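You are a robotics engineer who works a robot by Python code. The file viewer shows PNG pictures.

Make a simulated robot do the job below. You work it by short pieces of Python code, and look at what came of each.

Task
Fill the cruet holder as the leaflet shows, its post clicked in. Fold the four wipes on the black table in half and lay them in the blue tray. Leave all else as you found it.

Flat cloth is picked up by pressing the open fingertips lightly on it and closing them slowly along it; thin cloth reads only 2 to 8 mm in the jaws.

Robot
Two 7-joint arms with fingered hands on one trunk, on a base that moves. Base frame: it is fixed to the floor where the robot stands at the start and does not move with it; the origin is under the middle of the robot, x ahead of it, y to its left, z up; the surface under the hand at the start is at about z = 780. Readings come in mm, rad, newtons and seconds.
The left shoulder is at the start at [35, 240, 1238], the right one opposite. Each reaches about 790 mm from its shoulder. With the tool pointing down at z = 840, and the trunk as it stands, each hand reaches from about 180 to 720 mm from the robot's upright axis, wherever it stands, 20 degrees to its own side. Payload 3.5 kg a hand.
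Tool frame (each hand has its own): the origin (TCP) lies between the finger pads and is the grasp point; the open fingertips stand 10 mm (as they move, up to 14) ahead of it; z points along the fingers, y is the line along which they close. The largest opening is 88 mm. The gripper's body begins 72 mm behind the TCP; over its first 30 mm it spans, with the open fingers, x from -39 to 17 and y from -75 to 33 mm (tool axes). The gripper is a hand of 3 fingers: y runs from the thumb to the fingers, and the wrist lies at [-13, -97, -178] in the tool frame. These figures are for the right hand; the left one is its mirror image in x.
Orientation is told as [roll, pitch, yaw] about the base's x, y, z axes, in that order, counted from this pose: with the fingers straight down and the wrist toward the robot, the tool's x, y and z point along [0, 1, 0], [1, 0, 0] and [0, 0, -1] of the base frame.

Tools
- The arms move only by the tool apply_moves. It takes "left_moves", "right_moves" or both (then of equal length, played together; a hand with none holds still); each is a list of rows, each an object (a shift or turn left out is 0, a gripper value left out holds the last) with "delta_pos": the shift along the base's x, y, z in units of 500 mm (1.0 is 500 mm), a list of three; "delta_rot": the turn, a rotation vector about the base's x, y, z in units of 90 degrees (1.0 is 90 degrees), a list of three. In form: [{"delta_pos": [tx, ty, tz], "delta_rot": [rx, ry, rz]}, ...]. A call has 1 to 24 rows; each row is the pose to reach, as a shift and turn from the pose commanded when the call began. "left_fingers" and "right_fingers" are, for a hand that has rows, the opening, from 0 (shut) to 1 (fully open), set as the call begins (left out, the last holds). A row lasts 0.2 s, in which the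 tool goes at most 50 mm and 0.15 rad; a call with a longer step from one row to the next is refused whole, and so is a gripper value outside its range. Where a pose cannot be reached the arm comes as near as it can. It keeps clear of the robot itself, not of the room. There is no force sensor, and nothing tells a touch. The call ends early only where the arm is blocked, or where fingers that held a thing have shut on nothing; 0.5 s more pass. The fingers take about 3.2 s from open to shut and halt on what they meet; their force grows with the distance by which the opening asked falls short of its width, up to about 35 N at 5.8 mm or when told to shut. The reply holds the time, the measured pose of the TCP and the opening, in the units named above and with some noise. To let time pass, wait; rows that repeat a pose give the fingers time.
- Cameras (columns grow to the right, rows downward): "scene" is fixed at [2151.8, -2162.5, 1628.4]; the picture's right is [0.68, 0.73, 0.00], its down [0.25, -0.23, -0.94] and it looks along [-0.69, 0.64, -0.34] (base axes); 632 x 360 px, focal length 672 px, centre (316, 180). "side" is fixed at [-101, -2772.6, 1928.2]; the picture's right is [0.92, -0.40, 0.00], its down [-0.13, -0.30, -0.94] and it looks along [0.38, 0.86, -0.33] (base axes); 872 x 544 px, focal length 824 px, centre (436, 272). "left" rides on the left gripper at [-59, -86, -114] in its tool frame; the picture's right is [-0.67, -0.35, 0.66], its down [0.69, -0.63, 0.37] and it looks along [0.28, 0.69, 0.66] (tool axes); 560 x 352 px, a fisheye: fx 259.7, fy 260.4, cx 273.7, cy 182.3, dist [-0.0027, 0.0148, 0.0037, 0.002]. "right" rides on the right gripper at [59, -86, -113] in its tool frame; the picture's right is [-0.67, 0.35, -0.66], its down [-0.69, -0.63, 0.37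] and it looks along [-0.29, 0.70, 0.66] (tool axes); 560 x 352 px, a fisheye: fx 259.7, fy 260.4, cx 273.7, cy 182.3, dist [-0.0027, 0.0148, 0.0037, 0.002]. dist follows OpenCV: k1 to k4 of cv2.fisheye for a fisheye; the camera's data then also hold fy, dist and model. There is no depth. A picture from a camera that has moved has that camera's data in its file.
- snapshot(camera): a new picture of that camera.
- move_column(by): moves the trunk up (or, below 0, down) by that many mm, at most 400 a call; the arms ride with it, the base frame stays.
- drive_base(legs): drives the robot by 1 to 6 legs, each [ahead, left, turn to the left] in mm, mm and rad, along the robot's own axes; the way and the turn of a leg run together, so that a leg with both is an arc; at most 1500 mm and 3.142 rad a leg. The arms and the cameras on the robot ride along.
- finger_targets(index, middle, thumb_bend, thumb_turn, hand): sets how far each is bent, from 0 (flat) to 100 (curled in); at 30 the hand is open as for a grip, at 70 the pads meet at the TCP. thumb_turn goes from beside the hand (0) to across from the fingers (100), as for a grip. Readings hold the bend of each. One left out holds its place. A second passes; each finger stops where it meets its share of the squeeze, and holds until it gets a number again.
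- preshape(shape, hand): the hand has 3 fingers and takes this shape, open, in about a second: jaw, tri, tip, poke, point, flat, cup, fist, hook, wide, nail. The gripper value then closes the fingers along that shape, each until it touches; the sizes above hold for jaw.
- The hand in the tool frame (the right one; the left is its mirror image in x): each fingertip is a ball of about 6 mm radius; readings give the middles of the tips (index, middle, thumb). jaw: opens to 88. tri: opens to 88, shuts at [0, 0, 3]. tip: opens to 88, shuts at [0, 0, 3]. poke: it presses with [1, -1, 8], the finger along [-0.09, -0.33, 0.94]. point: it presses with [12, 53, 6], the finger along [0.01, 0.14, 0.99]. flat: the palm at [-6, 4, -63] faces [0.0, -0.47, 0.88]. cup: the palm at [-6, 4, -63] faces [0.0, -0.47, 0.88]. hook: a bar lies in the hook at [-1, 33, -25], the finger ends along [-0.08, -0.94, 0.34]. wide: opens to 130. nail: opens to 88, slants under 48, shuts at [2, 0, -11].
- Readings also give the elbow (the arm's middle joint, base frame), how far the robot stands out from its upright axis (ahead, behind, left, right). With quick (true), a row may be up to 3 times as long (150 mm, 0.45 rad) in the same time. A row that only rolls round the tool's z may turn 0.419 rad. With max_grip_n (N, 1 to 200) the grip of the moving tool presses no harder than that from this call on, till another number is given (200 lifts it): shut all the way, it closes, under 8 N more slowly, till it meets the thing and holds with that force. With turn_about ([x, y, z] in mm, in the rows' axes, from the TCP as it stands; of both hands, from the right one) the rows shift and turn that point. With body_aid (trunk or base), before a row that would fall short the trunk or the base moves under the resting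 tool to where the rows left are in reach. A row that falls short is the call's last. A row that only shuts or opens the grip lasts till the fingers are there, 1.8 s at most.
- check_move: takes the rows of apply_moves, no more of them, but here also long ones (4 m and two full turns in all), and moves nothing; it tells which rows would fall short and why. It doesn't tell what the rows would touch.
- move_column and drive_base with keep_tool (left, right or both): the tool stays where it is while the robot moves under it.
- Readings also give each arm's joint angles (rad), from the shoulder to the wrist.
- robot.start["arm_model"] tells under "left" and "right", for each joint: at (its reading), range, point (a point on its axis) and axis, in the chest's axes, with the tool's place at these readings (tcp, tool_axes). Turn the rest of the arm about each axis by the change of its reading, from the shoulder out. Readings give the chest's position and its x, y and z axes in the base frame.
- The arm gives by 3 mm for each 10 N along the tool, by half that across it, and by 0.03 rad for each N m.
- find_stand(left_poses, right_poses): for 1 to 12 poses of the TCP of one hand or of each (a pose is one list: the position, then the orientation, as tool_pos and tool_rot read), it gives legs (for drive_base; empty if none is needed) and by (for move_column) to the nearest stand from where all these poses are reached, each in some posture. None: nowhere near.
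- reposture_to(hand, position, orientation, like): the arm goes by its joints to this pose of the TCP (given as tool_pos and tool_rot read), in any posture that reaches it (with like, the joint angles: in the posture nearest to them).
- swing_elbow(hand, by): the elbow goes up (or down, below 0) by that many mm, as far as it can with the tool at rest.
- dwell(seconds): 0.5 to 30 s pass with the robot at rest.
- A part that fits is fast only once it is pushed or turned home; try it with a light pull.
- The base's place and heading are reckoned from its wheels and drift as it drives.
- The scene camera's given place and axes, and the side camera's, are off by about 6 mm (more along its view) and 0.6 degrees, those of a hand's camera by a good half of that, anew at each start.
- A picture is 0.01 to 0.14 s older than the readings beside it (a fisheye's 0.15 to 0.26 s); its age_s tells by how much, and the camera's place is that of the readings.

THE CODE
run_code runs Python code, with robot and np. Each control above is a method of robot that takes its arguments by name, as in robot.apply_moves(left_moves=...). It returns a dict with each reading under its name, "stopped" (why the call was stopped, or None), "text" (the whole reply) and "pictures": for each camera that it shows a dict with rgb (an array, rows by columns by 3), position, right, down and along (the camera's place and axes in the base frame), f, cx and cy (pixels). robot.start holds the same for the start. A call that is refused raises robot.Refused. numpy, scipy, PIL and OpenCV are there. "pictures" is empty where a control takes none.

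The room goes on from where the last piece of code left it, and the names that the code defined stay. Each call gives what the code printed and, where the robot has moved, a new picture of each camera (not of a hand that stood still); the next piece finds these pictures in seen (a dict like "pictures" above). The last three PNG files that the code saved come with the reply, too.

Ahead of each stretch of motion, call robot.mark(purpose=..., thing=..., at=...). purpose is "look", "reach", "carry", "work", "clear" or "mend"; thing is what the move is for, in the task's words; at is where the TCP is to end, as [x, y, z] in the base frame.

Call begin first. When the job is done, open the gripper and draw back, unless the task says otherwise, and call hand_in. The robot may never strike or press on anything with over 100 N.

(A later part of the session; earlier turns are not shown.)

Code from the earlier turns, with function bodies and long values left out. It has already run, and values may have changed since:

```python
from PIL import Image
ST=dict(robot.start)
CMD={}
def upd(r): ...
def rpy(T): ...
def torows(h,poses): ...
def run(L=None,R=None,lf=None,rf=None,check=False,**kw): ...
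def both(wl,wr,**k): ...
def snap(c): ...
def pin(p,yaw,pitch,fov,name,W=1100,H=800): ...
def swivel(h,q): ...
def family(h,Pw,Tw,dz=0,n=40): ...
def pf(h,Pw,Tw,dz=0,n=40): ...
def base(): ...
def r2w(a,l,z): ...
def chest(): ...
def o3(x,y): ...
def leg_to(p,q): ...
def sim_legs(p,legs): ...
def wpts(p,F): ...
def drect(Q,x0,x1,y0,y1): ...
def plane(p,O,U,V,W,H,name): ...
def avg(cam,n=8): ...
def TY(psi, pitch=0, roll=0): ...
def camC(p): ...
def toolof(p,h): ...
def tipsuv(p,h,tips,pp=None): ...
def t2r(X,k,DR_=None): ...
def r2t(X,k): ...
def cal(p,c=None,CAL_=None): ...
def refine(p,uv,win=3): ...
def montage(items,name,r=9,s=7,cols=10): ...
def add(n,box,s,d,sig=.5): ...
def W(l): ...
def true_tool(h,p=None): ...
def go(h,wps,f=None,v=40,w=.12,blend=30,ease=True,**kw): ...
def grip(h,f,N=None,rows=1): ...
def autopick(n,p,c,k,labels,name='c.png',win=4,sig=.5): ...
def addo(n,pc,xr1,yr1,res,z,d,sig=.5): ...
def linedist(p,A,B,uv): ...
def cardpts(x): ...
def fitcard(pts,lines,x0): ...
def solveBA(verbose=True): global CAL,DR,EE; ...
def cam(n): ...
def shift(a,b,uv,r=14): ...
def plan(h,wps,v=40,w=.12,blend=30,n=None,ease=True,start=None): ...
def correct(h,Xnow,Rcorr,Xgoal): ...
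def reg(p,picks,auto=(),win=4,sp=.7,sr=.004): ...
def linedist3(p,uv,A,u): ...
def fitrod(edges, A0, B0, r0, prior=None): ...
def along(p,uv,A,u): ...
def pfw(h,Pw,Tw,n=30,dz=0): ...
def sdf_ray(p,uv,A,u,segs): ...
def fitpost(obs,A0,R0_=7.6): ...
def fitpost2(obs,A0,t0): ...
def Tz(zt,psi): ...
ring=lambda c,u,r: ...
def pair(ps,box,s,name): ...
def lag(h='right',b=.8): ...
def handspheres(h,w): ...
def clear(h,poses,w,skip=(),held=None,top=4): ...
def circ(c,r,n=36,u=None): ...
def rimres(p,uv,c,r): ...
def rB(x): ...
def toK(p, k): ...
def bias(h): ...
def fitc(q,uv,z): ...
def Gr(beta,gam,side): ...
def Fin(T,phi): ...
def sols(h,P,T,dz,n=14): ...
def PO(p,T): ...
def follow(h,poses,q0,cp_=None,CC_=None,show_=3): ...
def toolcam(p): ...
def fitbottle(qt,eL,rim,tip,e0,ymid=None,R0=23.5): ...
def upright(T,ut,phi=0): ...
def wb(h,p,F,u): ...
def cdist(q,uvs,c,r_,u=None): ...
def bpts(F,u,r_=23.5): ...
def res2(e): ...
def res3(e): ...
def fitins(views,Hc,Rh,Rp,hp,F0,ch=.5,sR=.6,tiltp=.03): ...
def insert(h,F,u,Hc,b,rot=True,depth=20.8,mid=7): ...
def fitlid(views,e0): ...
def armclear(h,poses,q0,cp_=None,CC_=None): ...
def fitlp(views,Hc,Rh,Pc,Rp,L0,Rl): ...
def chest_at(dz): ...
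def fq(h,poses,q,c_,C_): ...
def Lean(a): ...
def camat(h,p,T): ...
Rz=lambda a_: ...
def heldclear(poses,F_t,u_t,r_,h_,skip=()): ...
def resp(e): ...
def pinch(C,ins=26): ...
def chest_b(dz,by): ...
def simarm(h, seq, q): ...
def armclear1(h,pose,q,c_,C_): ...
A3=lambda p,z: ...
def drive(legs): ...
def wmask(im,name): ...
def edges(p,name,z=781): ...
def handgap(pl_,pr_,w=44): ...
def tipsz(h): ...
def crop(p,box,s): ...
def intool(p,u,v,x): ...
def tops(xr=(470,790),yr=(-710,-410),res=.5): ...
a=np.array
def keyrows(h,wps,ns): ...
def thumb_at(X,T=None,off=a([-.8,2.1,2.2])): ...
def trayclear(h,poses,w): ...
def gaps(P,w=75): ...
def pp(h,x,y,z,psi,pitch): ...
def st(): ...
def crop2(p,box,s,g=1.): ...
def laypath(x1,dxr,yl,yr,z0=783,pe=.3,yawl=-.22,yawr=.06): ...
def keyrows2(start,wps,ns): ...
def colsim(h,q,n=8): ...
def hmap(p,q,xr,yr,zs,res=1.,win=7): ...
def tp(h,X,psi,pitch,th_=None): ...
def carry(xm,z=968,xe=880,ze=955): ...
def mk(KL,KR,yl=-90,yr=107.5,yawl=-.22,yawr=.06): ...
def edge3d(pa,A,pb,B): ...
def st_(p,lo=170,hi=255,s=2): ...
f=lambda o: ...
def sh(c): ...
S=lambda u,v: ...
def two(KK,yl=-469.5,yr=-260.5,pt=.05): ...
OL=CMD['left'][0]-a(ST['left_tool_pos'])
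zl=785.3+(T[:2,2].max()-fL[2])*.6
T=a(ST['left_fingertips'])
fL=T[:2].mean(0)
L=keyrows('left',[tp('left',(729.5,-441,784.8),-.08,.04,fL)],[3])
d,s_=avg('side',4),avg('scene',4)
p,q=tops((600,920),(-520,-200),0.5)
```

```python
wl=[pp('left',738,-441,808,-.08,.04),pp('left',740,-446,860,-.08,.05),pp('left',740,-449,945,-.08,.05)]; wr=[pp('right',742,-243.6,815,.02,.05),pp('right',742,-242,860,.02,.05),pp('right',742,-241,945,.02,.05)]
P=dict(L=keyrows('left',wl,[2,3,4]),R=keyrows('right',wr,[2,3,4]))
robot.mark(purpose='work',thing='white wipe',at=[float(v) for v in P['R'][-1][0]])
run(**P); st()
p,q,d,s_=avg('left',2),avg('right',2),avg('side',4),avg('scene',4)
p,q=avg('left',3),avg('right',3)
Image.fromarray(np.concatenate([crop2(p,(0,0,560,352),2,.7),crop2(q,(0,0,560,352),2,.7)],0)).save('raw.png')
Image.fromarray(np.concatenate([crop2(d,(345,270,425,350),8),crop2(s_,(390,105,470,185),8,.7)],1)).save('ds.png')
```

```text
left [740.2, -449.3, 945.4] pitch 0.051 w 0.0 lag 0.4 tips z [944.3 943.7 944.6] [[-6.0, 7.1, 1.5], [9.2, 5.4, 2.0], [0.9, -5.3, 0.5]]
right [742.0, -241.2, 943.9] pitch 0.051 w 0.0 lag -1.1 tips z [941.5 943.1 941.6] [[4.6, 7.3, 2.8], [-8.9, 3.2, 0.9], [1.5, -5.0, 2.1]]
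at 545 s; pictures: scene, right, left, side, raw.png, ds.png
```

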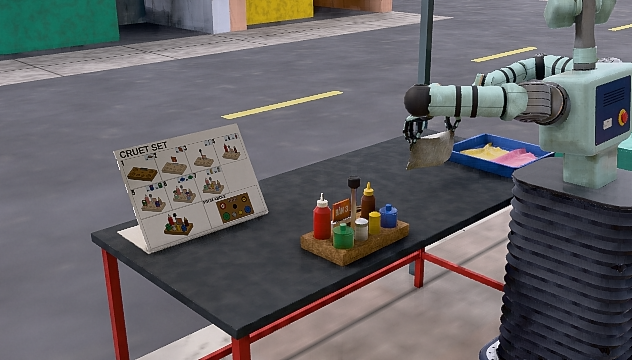

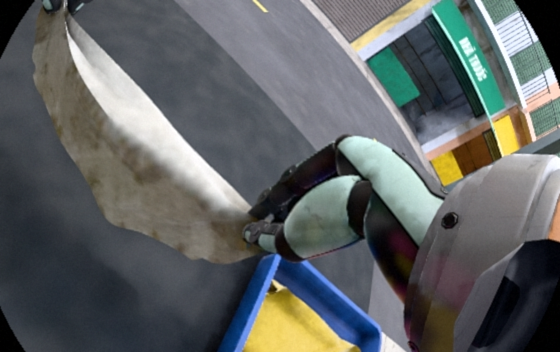

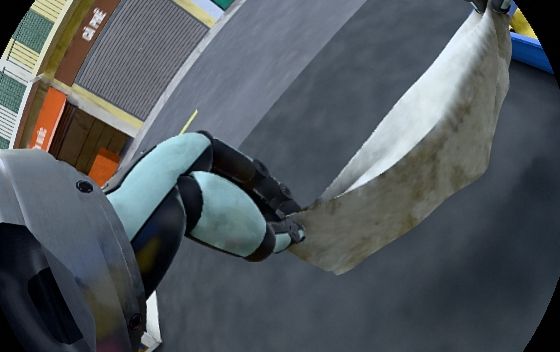

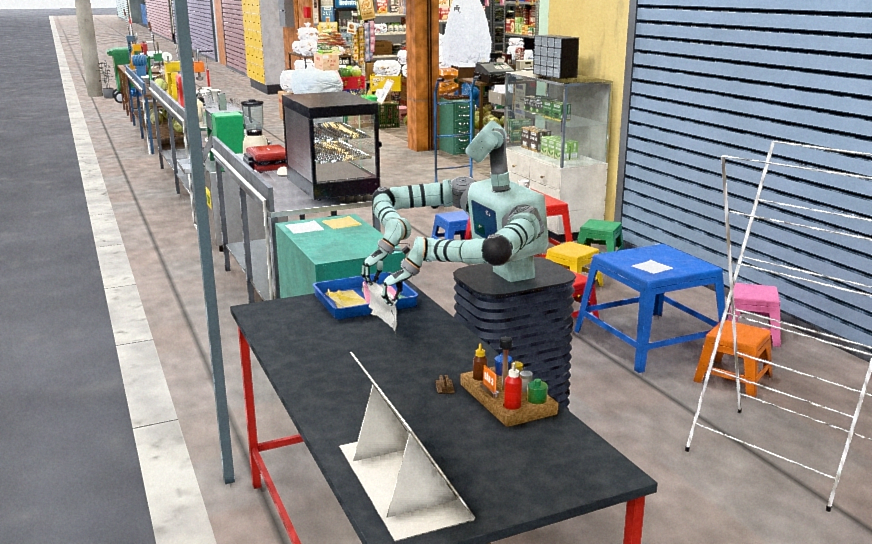

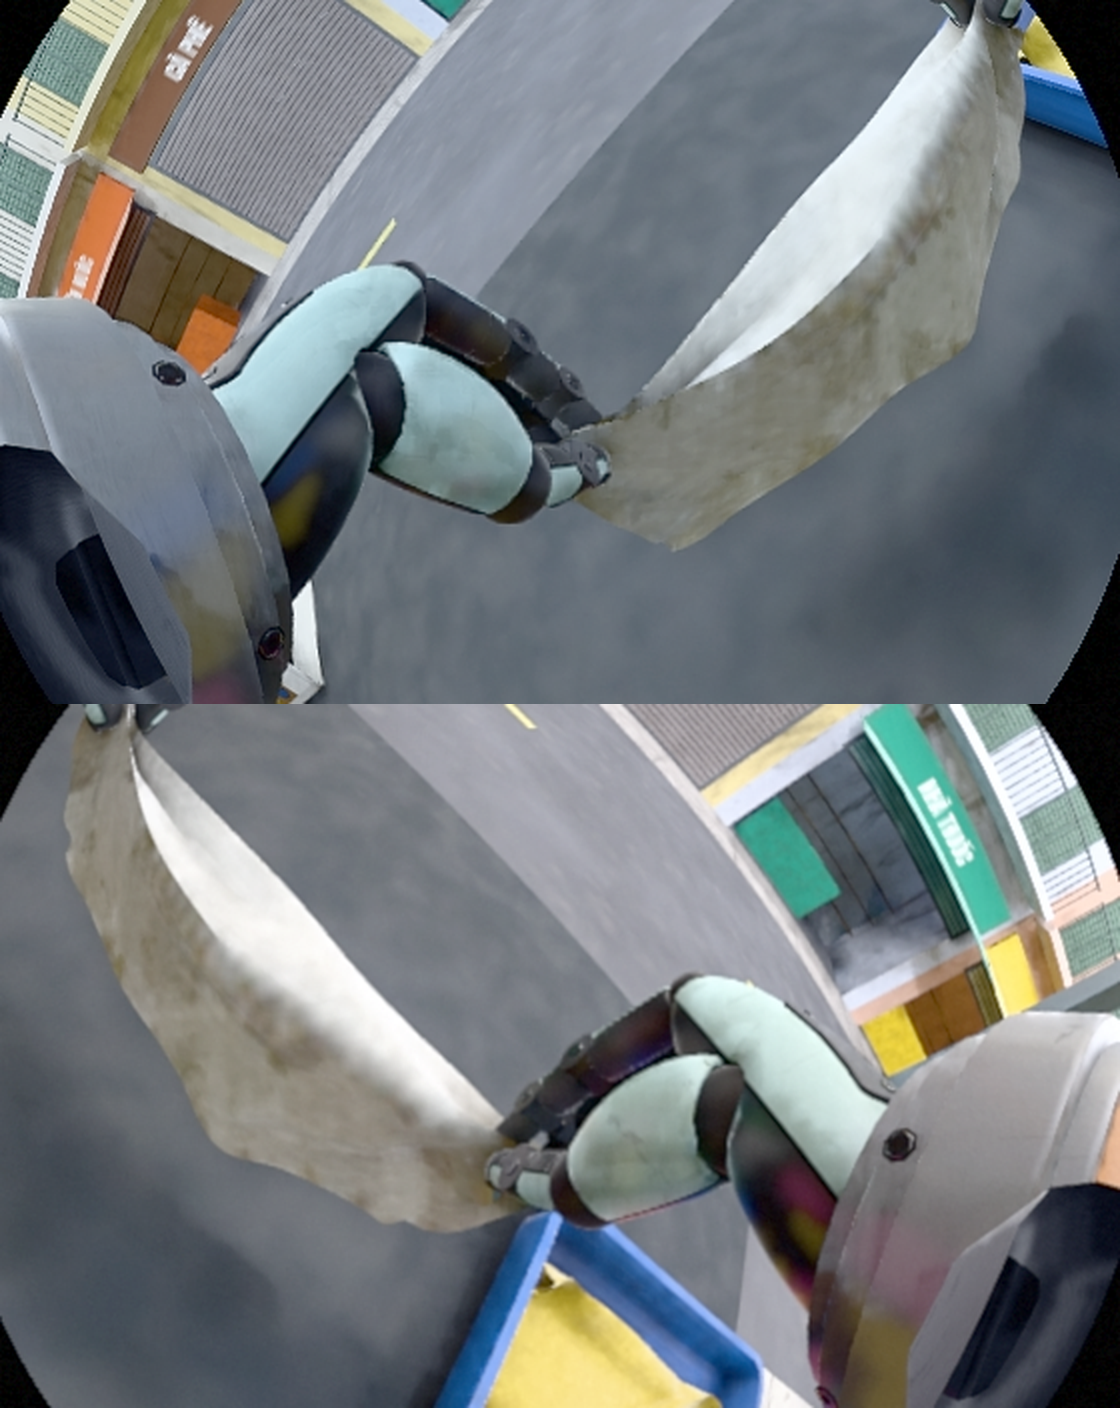

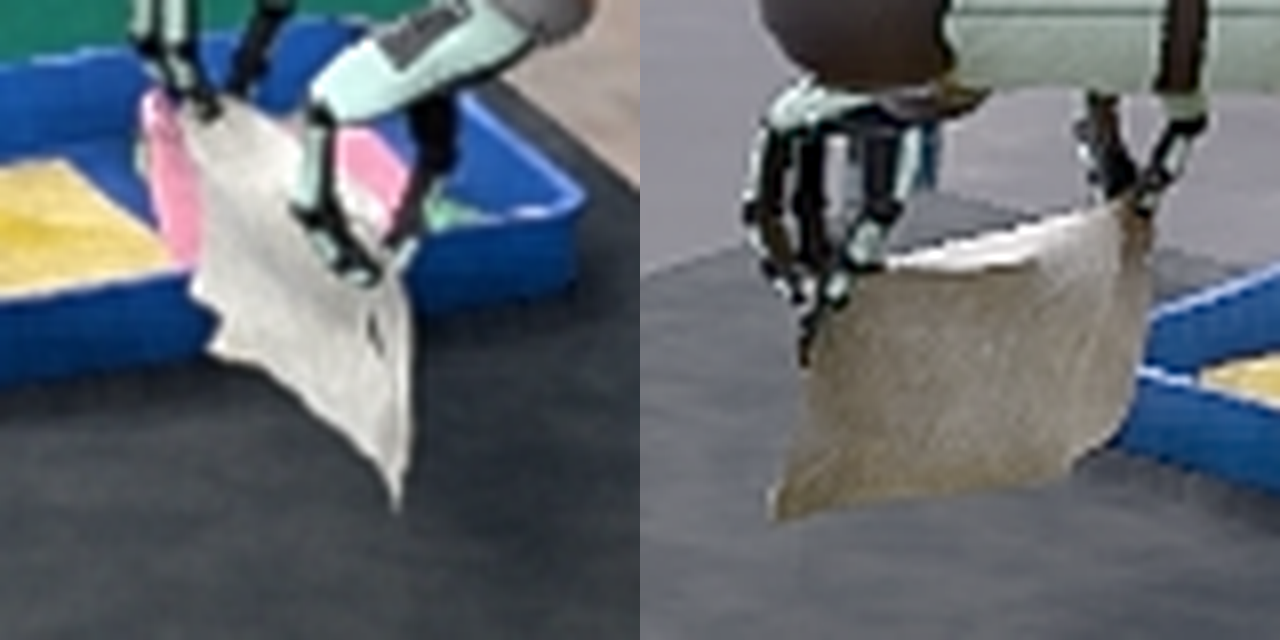

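```python
wl=[pp('left',740,-451,948,-.08,.05)]; wr=[pp('right',742,-237.5,949,.02,.05)]
P=dict(L=keyrows('left',wl,[2]),R=keyrows('right',wr,[2])); run(**P); st()
d,s_=avg('side',8),avg('scene',8); p,q=avg('left',3),avg('right',3)
Image.fromarray(np.concatenate([crop2(p,(0,0,560,352),2,.7),crop2(q,(0,0,560,352),2,.7)],0)).save('raw.png')
Image.fromarray(np.concatenate([crop2(d,(355,275,415,340),11),crop2(s_,(400,115,460,180),11,.7)],1)).save('ds.png')
```

```text
left [739.4, -451.0, 948.0] pitch 0.054 w 0.0 lag 0.0 tips z [946.9 946.3 945.8] [[-6.0, 7.1, 1.5], [9.2, 5.4, 2.0], [0.2, -4.6, 2.0]]
right [741.2, -237.5, 947.5] pitch 0.049 w 0.0 lag -1.5 tips z [945.1 946.7 945.2] [[4.6, 7.3, 2.8], [-8.9, 3.2, 0.9], [1.5, -5.0, 2.1]]
at 547 s; pictures: scene, right, left, side, raw.png, ds.png
```

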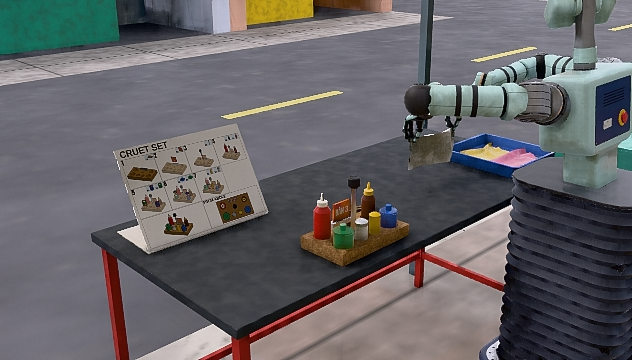

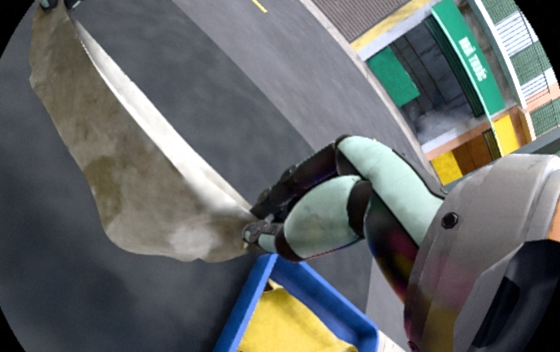

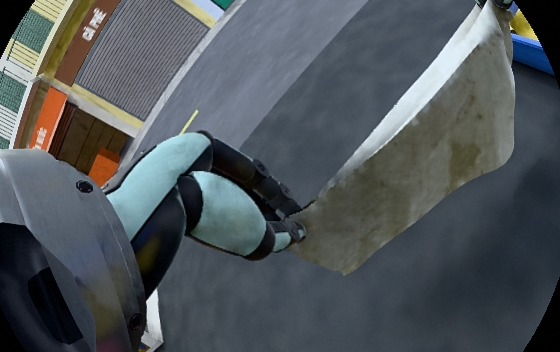

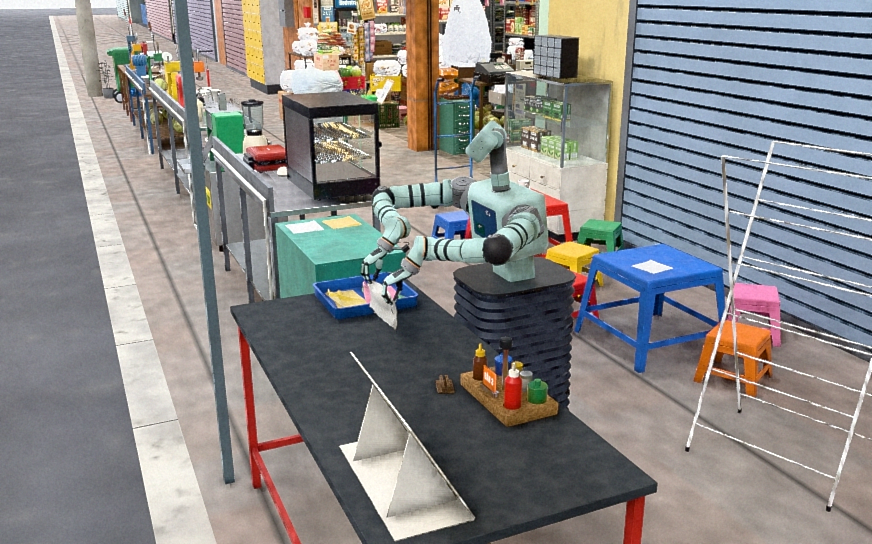

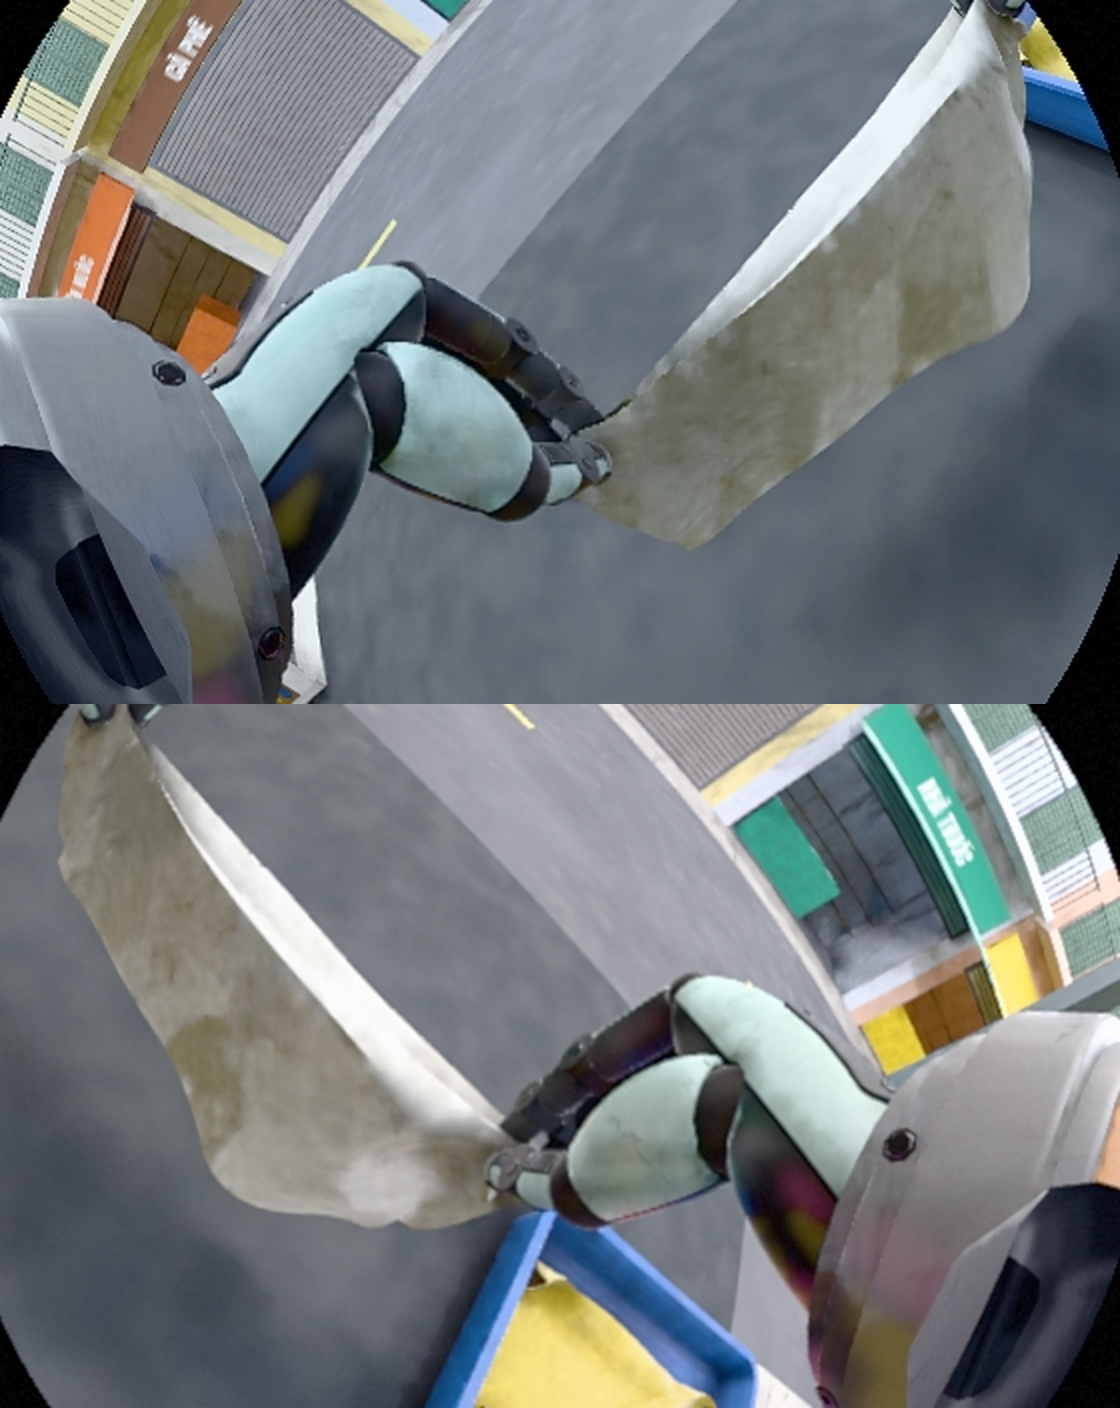

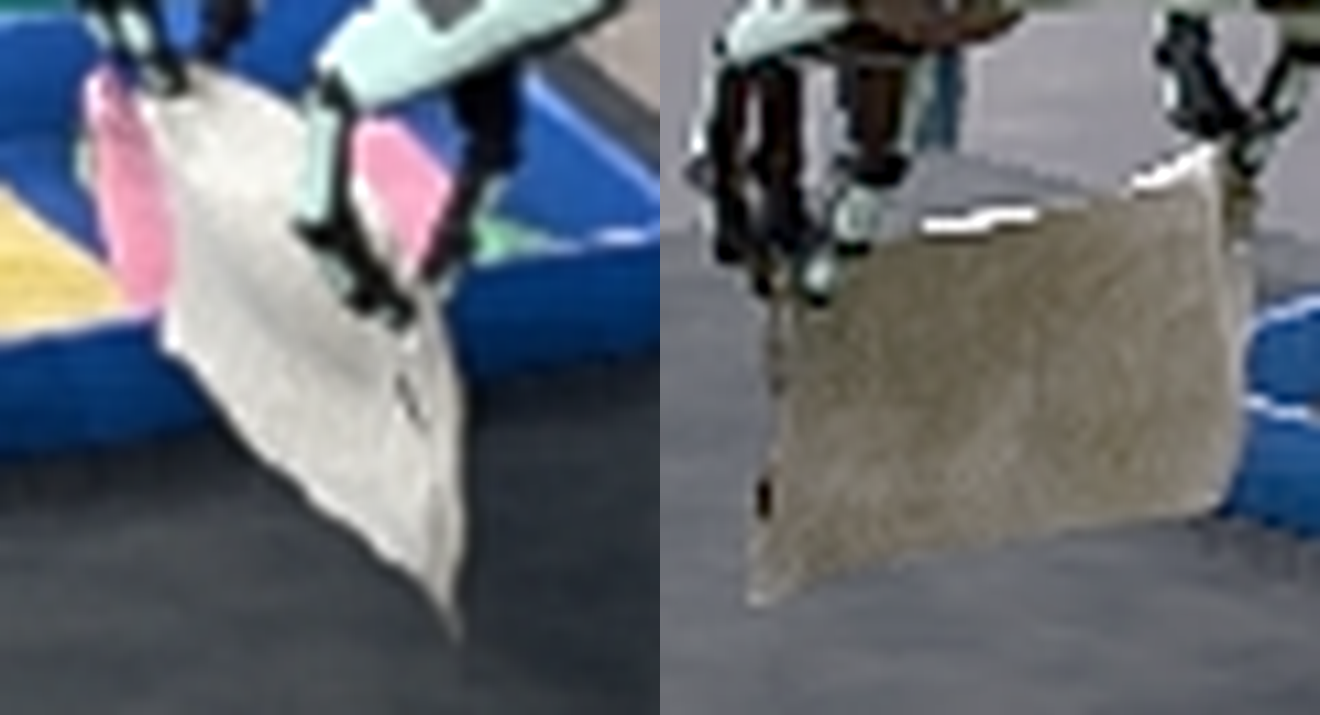

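```python
OL=CMD['left'][0]-a(ST['left_tool_pos']); OR=CMD['right'][0]-a(ST['right_tool_pos']); print(OL,OR)
Kc=[(755,-410,962,-.10),(785,-190,964,-.2),(830,-100,962,-.22),(882,-97,935,-.22)]
wl=[pp('left',x,y,z,ps,.04) for x,y,z,ps in Kc]; L=plan('left',wl,v=42,blend=40); n=len(L)
R=[pp('right',*(l[0]-OL+a([0,212.5,0])),.02+.03*(i+1)/n,.04-.03*(i+1)/n) for i,l in enumerate(L)]
KK=[(882,917,.02,1),(872,906,.02,1),(843,902,.02,3),(819,887,0,2),(791,867,-.02,2),(765,842,-.05,2),(744,819,-.08,2),(729,805,-.1,2)]
wl=[pp('left',x,-100+.033*(x-786),z,-.22,pt) for x,z,pt,_ in KK]; wr=[pp('right',x,112.5+.033*(x-786),z+2,.05,pt) for x,z,pt,_ in KK]; ns=[k[3] for k in KK]
P2=dict(L=keyrows2(L[-1],wl,ns),R=keyrows2(R[-1],wr,ns)); P1=dict(L=L,R=R)
P=dict(L=L+P2['L'],R=R+P2['R']); print(n,gaps(P,20))
cp,CC=chest(); follow('left',P['L'],ST['left_joint angles'],show_=4); follow('right',P['R'],ST['right_joint angles'],show_=4)
trayclear('left',P['L'],45); trayclear('right',P['R'],45)
r=run(**P,check=True)
```

```text
[ 0.98  0.51 -1.12] [0.41 0.5  1.58]
12 [46, 48, 50, 53, 55, 57, 59, 60, 62, 62, 62, 63, 62, 62, 62, 62, 62, 62, 61, 61, 61, 60, 60, 59, 59, 58, 58]
0 [ 1.43  1.09 -1.34  2.06  1.24 -1.43  1.78] 0.0 0.0 dq 0.07 sw 98 [ 971. -705. 1175.]
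4 [ 1.6   0.63 -1.39  1.92  1.34 -1.68  2.06] 0.0 0.0 dq 0.12 sw 99 [ 903. -577. 1172.]
8 [ 1.74  0.15 -1.4   1.6   1.42 -1.78  2.2 ] 0.0 0.0 dq 0.12 sw 101 [ 903. -427. 1170.]
12 [ 1.71  0.05 -1.49  1.65  1.4  -1.83  2.39] 0.0 0.0 dq 0.04 sw 102 [ 912. -401. 1150.]
16 [ 1.66  0.06 -1.49  1.53  1.31 -1.71  2.23] 0.2 0.0 dq 0.04 sw 100 [ 911. -409. 1136.]
20 [ 1.59  0.03 -1.49  1.28  1.23 -1.51  1.97] 0.0 0.0 dq 0.08 sw 98 [ 916. -407. 1113.]
24 [ 1.51 -0.09 -1.5   0.89  1.21 -1.26  1.65] 0.0 0.0 dq 0.11 sw 96 [ 934. -381. 1085.]
26 [ 1.5  -0.16 -1.48  0.69  1.23 -1.18  1.5 ] 0.1 0.0 dq 0.1 sw 94 [ 946. -364. 1078.]
0 [ 1.5   0.83 -1.33  1.98  1.33 -1.68  2.04] 0.0 0.0 dq 0.08 sw 96 [ 903.   83. 1164.]
4 [ 1.31  1.39 -1.25  2.24  1.27 -1.36  1.7 ] 0.0 0.0 dq 0.14 sw 99 [1009.  214. 1192.]
8 [ 1.09  1.93 -1.27  2.26  1.26 -0.75  1.15] 0.0 0.0 dq 0.16 sw 111 [1150.  255. 1257.]
12 [ 0.98  2.04 -1.42  2.37  0.83 -0.55  1.36] 0.0 0.0 dq 0.15 sw 120 [1179.  252. 1271.]
16 [ 1.01  1.89 -1.4   2.25  0.9  -0.6   1.32] 0.3 0.0 dq 0.03 sw 117 [1145.  258. 1244.]
20 [ 1.05  1.68 -1.42  2.01  1.04 -0.64  1.19] 0.0 0.0 dq 0.07 sw 113 [1094.  254. 1204.]
24 [ 1.08  1.45 -1.47  1.73  1.18 -0.63  1.02] 0.0 0.0 dq 0.07 sw 112 [1043.  235. 1164.]
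26 [ 1.1   1.38 -1.48  1.63  1.25 -0.62  0.95] 0.0 0.0 dq 0.05 sw 112 [1027.  226. 1153.]
left tray wall (21, 26, [-0.0, -33.0, -18.0, 9.0])
right tray wall (21, 26, [-10.0, 38.0, -26.0, 8.0])
every row is in reach
left fingertips at the last pose, as now bent (base frame): [[725.0, -95.0, 802.0], [722.0, -110.0, 802.0], [734.0, -103.0, 803.0]]
right fingertips at the last pose, as now bent (base frame): [[724.0, 105.0, 804.0], [726.0, 119.0, 806.0], [735.0, 110.0, 806.0]]
at 547 s; pictures: scene, side
```

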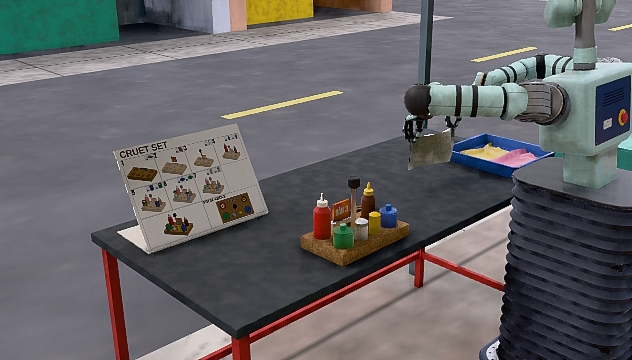

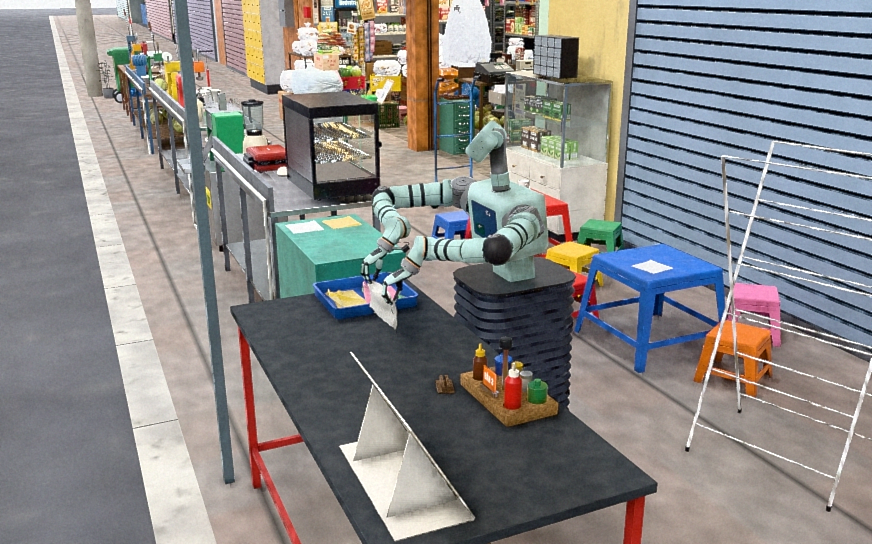

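```python
robot.mark(purpose='carry',thing='white wipe',at=[729.,110.,807.])
run(**P1); st()
d,s_=avg('side',4),avg('scene',4); p,q=tops((620,1000),(-180,200),0.6)
Image.fromarray(np.concatenate([crop2(p,(0,0,560,352),2,.7),crop2(q,(0,0,560,352),2,.7)],0)).save('raw.png')
Image.fromarray(np.concatenate([crop2(d,(345,240,425,320),8),crop2(s_,(470,100,550,180),8,.7)],1)).save('ds.png')
```

```text
left [882.7, -97.4, 935.2] pitch 0.042 w 0.0 lag 0.2 tips z [934.  933.5 933. ] [[-6.0, 7.1, 1.5], [9.2, 5.4, 2.0], [0.2, -4.6, 2.0]]
right [882.9, 115.1, 935.6] pitch 0.009 w 0.0 lag 0.6 tips z [932.9 934.7 933.5] [[4.6, 7.3, 2.8], [-8.9, 3.2, 0.9], [1.5, -5.0, 2.1]]
at 551 s; pictures: scene, right, left, side, h.png, raw.png, ds.png
```

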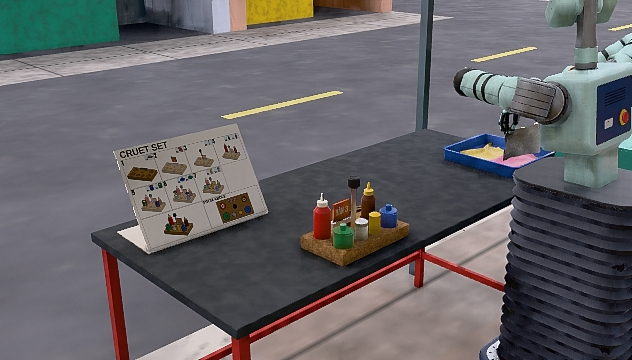

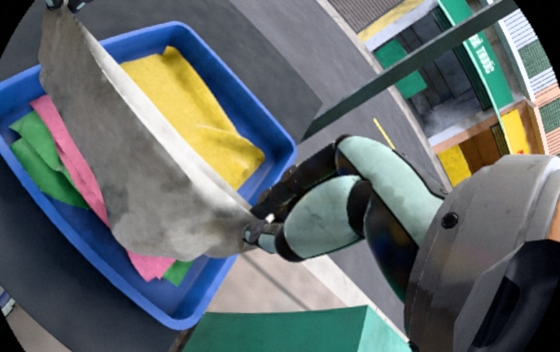

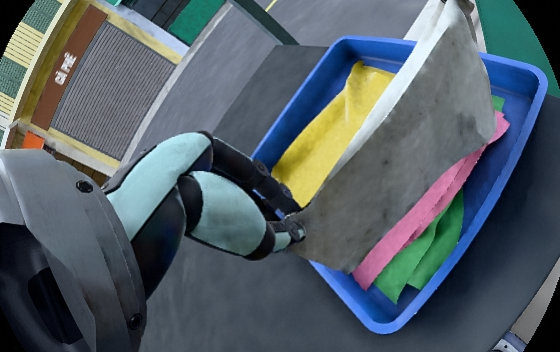

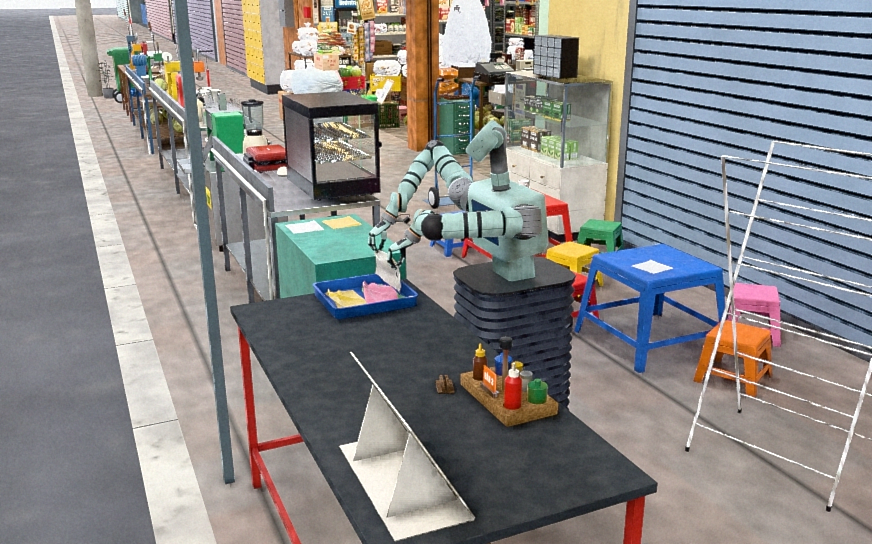

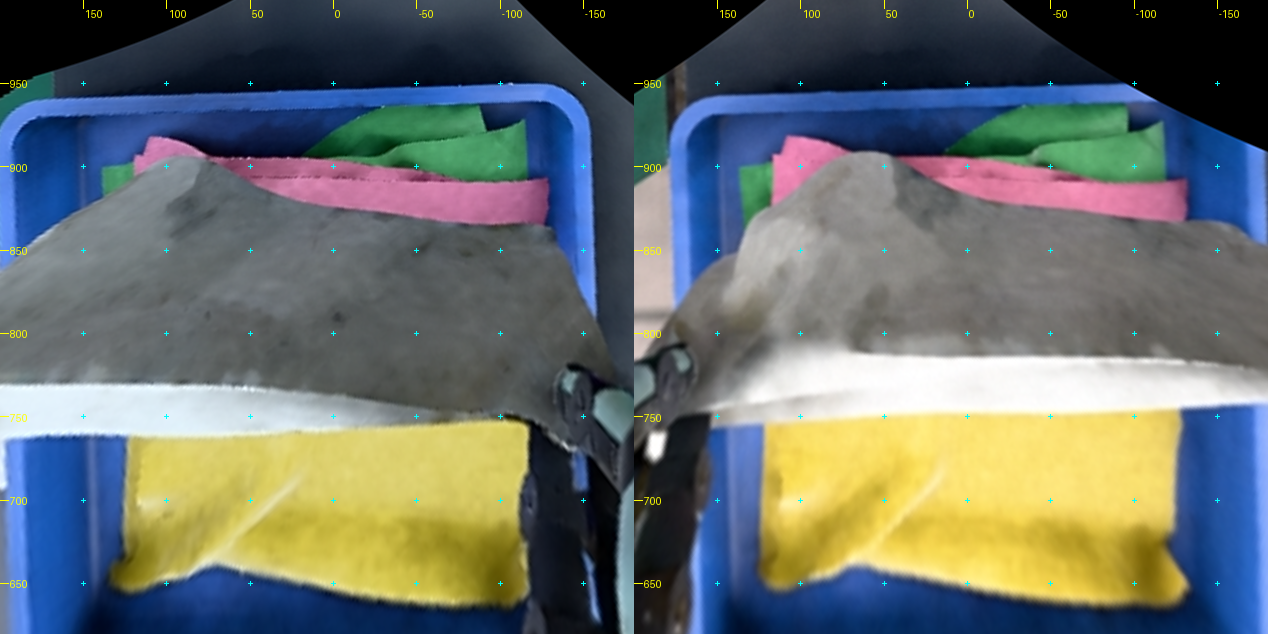

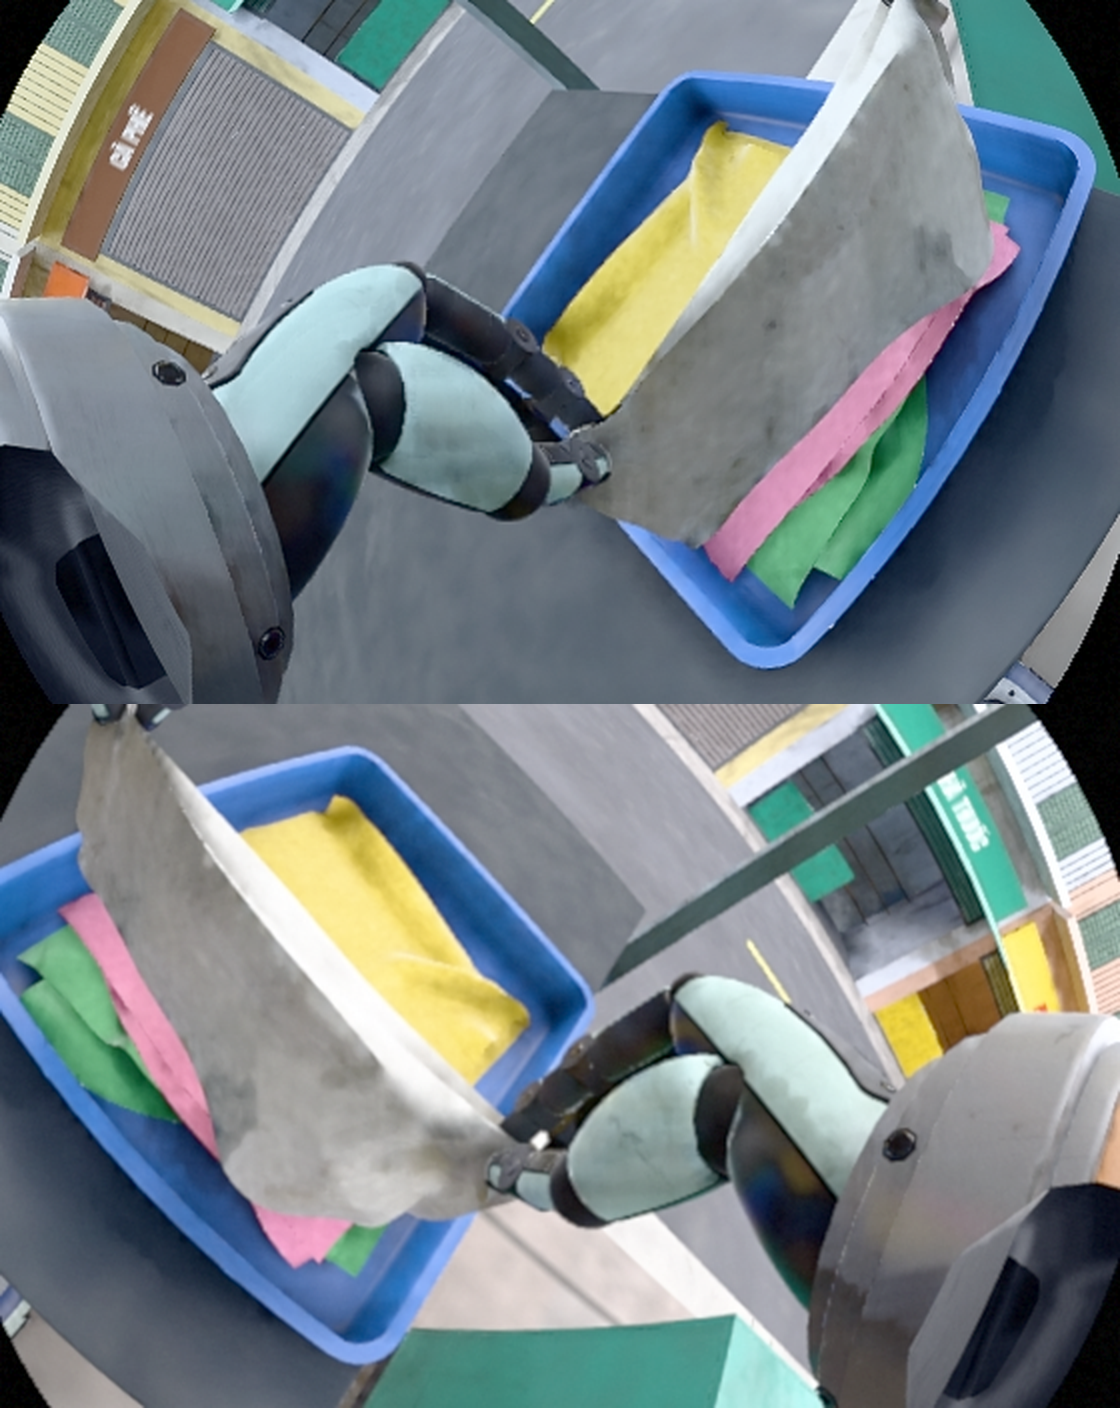

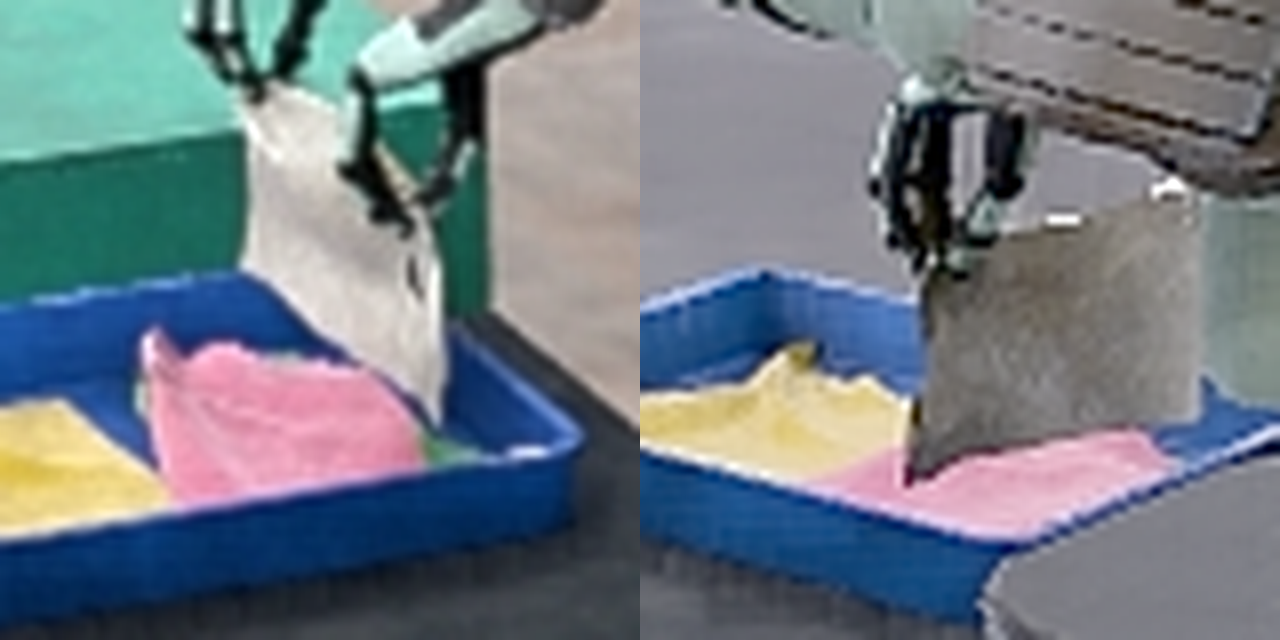

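```python
run(L=P2['L'][:7],R=P2['R'][:7]); st()
d,s_=avg('side',4),avg('scene',4); p,q=tops((680,980),(-180,200),0.6)
Image.fromarray(np.concatenate([crop2(p,(0,0,560,352),2,.7),crop2(q,(0,0,560,352),2,.7)],0)).save('raw.png')
Image.fromarray(np.concatenate([crop2(d,(340,240,420,320),8),crop2(s_,(465,105,545,185),8,.7)],1)).save('ds.png')
```

```text
left [818.9, -98.7, 886.7] pitch 0.005 w 0.0 lag -0.3 tips z [885.2 884.8 884.7] [[-6.0, 7.1, 1.5], [9.2, 5.4, 2.0], [0.2, -4.6, 2.0]]
right [820.0, 113.4, 889.5] pitch 0.003 w 0.0 lag 0.5 tips z [886.7 888.6 887.4] [[4.6, 7.3, 2.8], [-8.9, 3.2, 0.9], [1.5, -5.0, 2.1]]
at 553 s; pictures: scene, right, left, side, h.png, raw.png, ds.png
```

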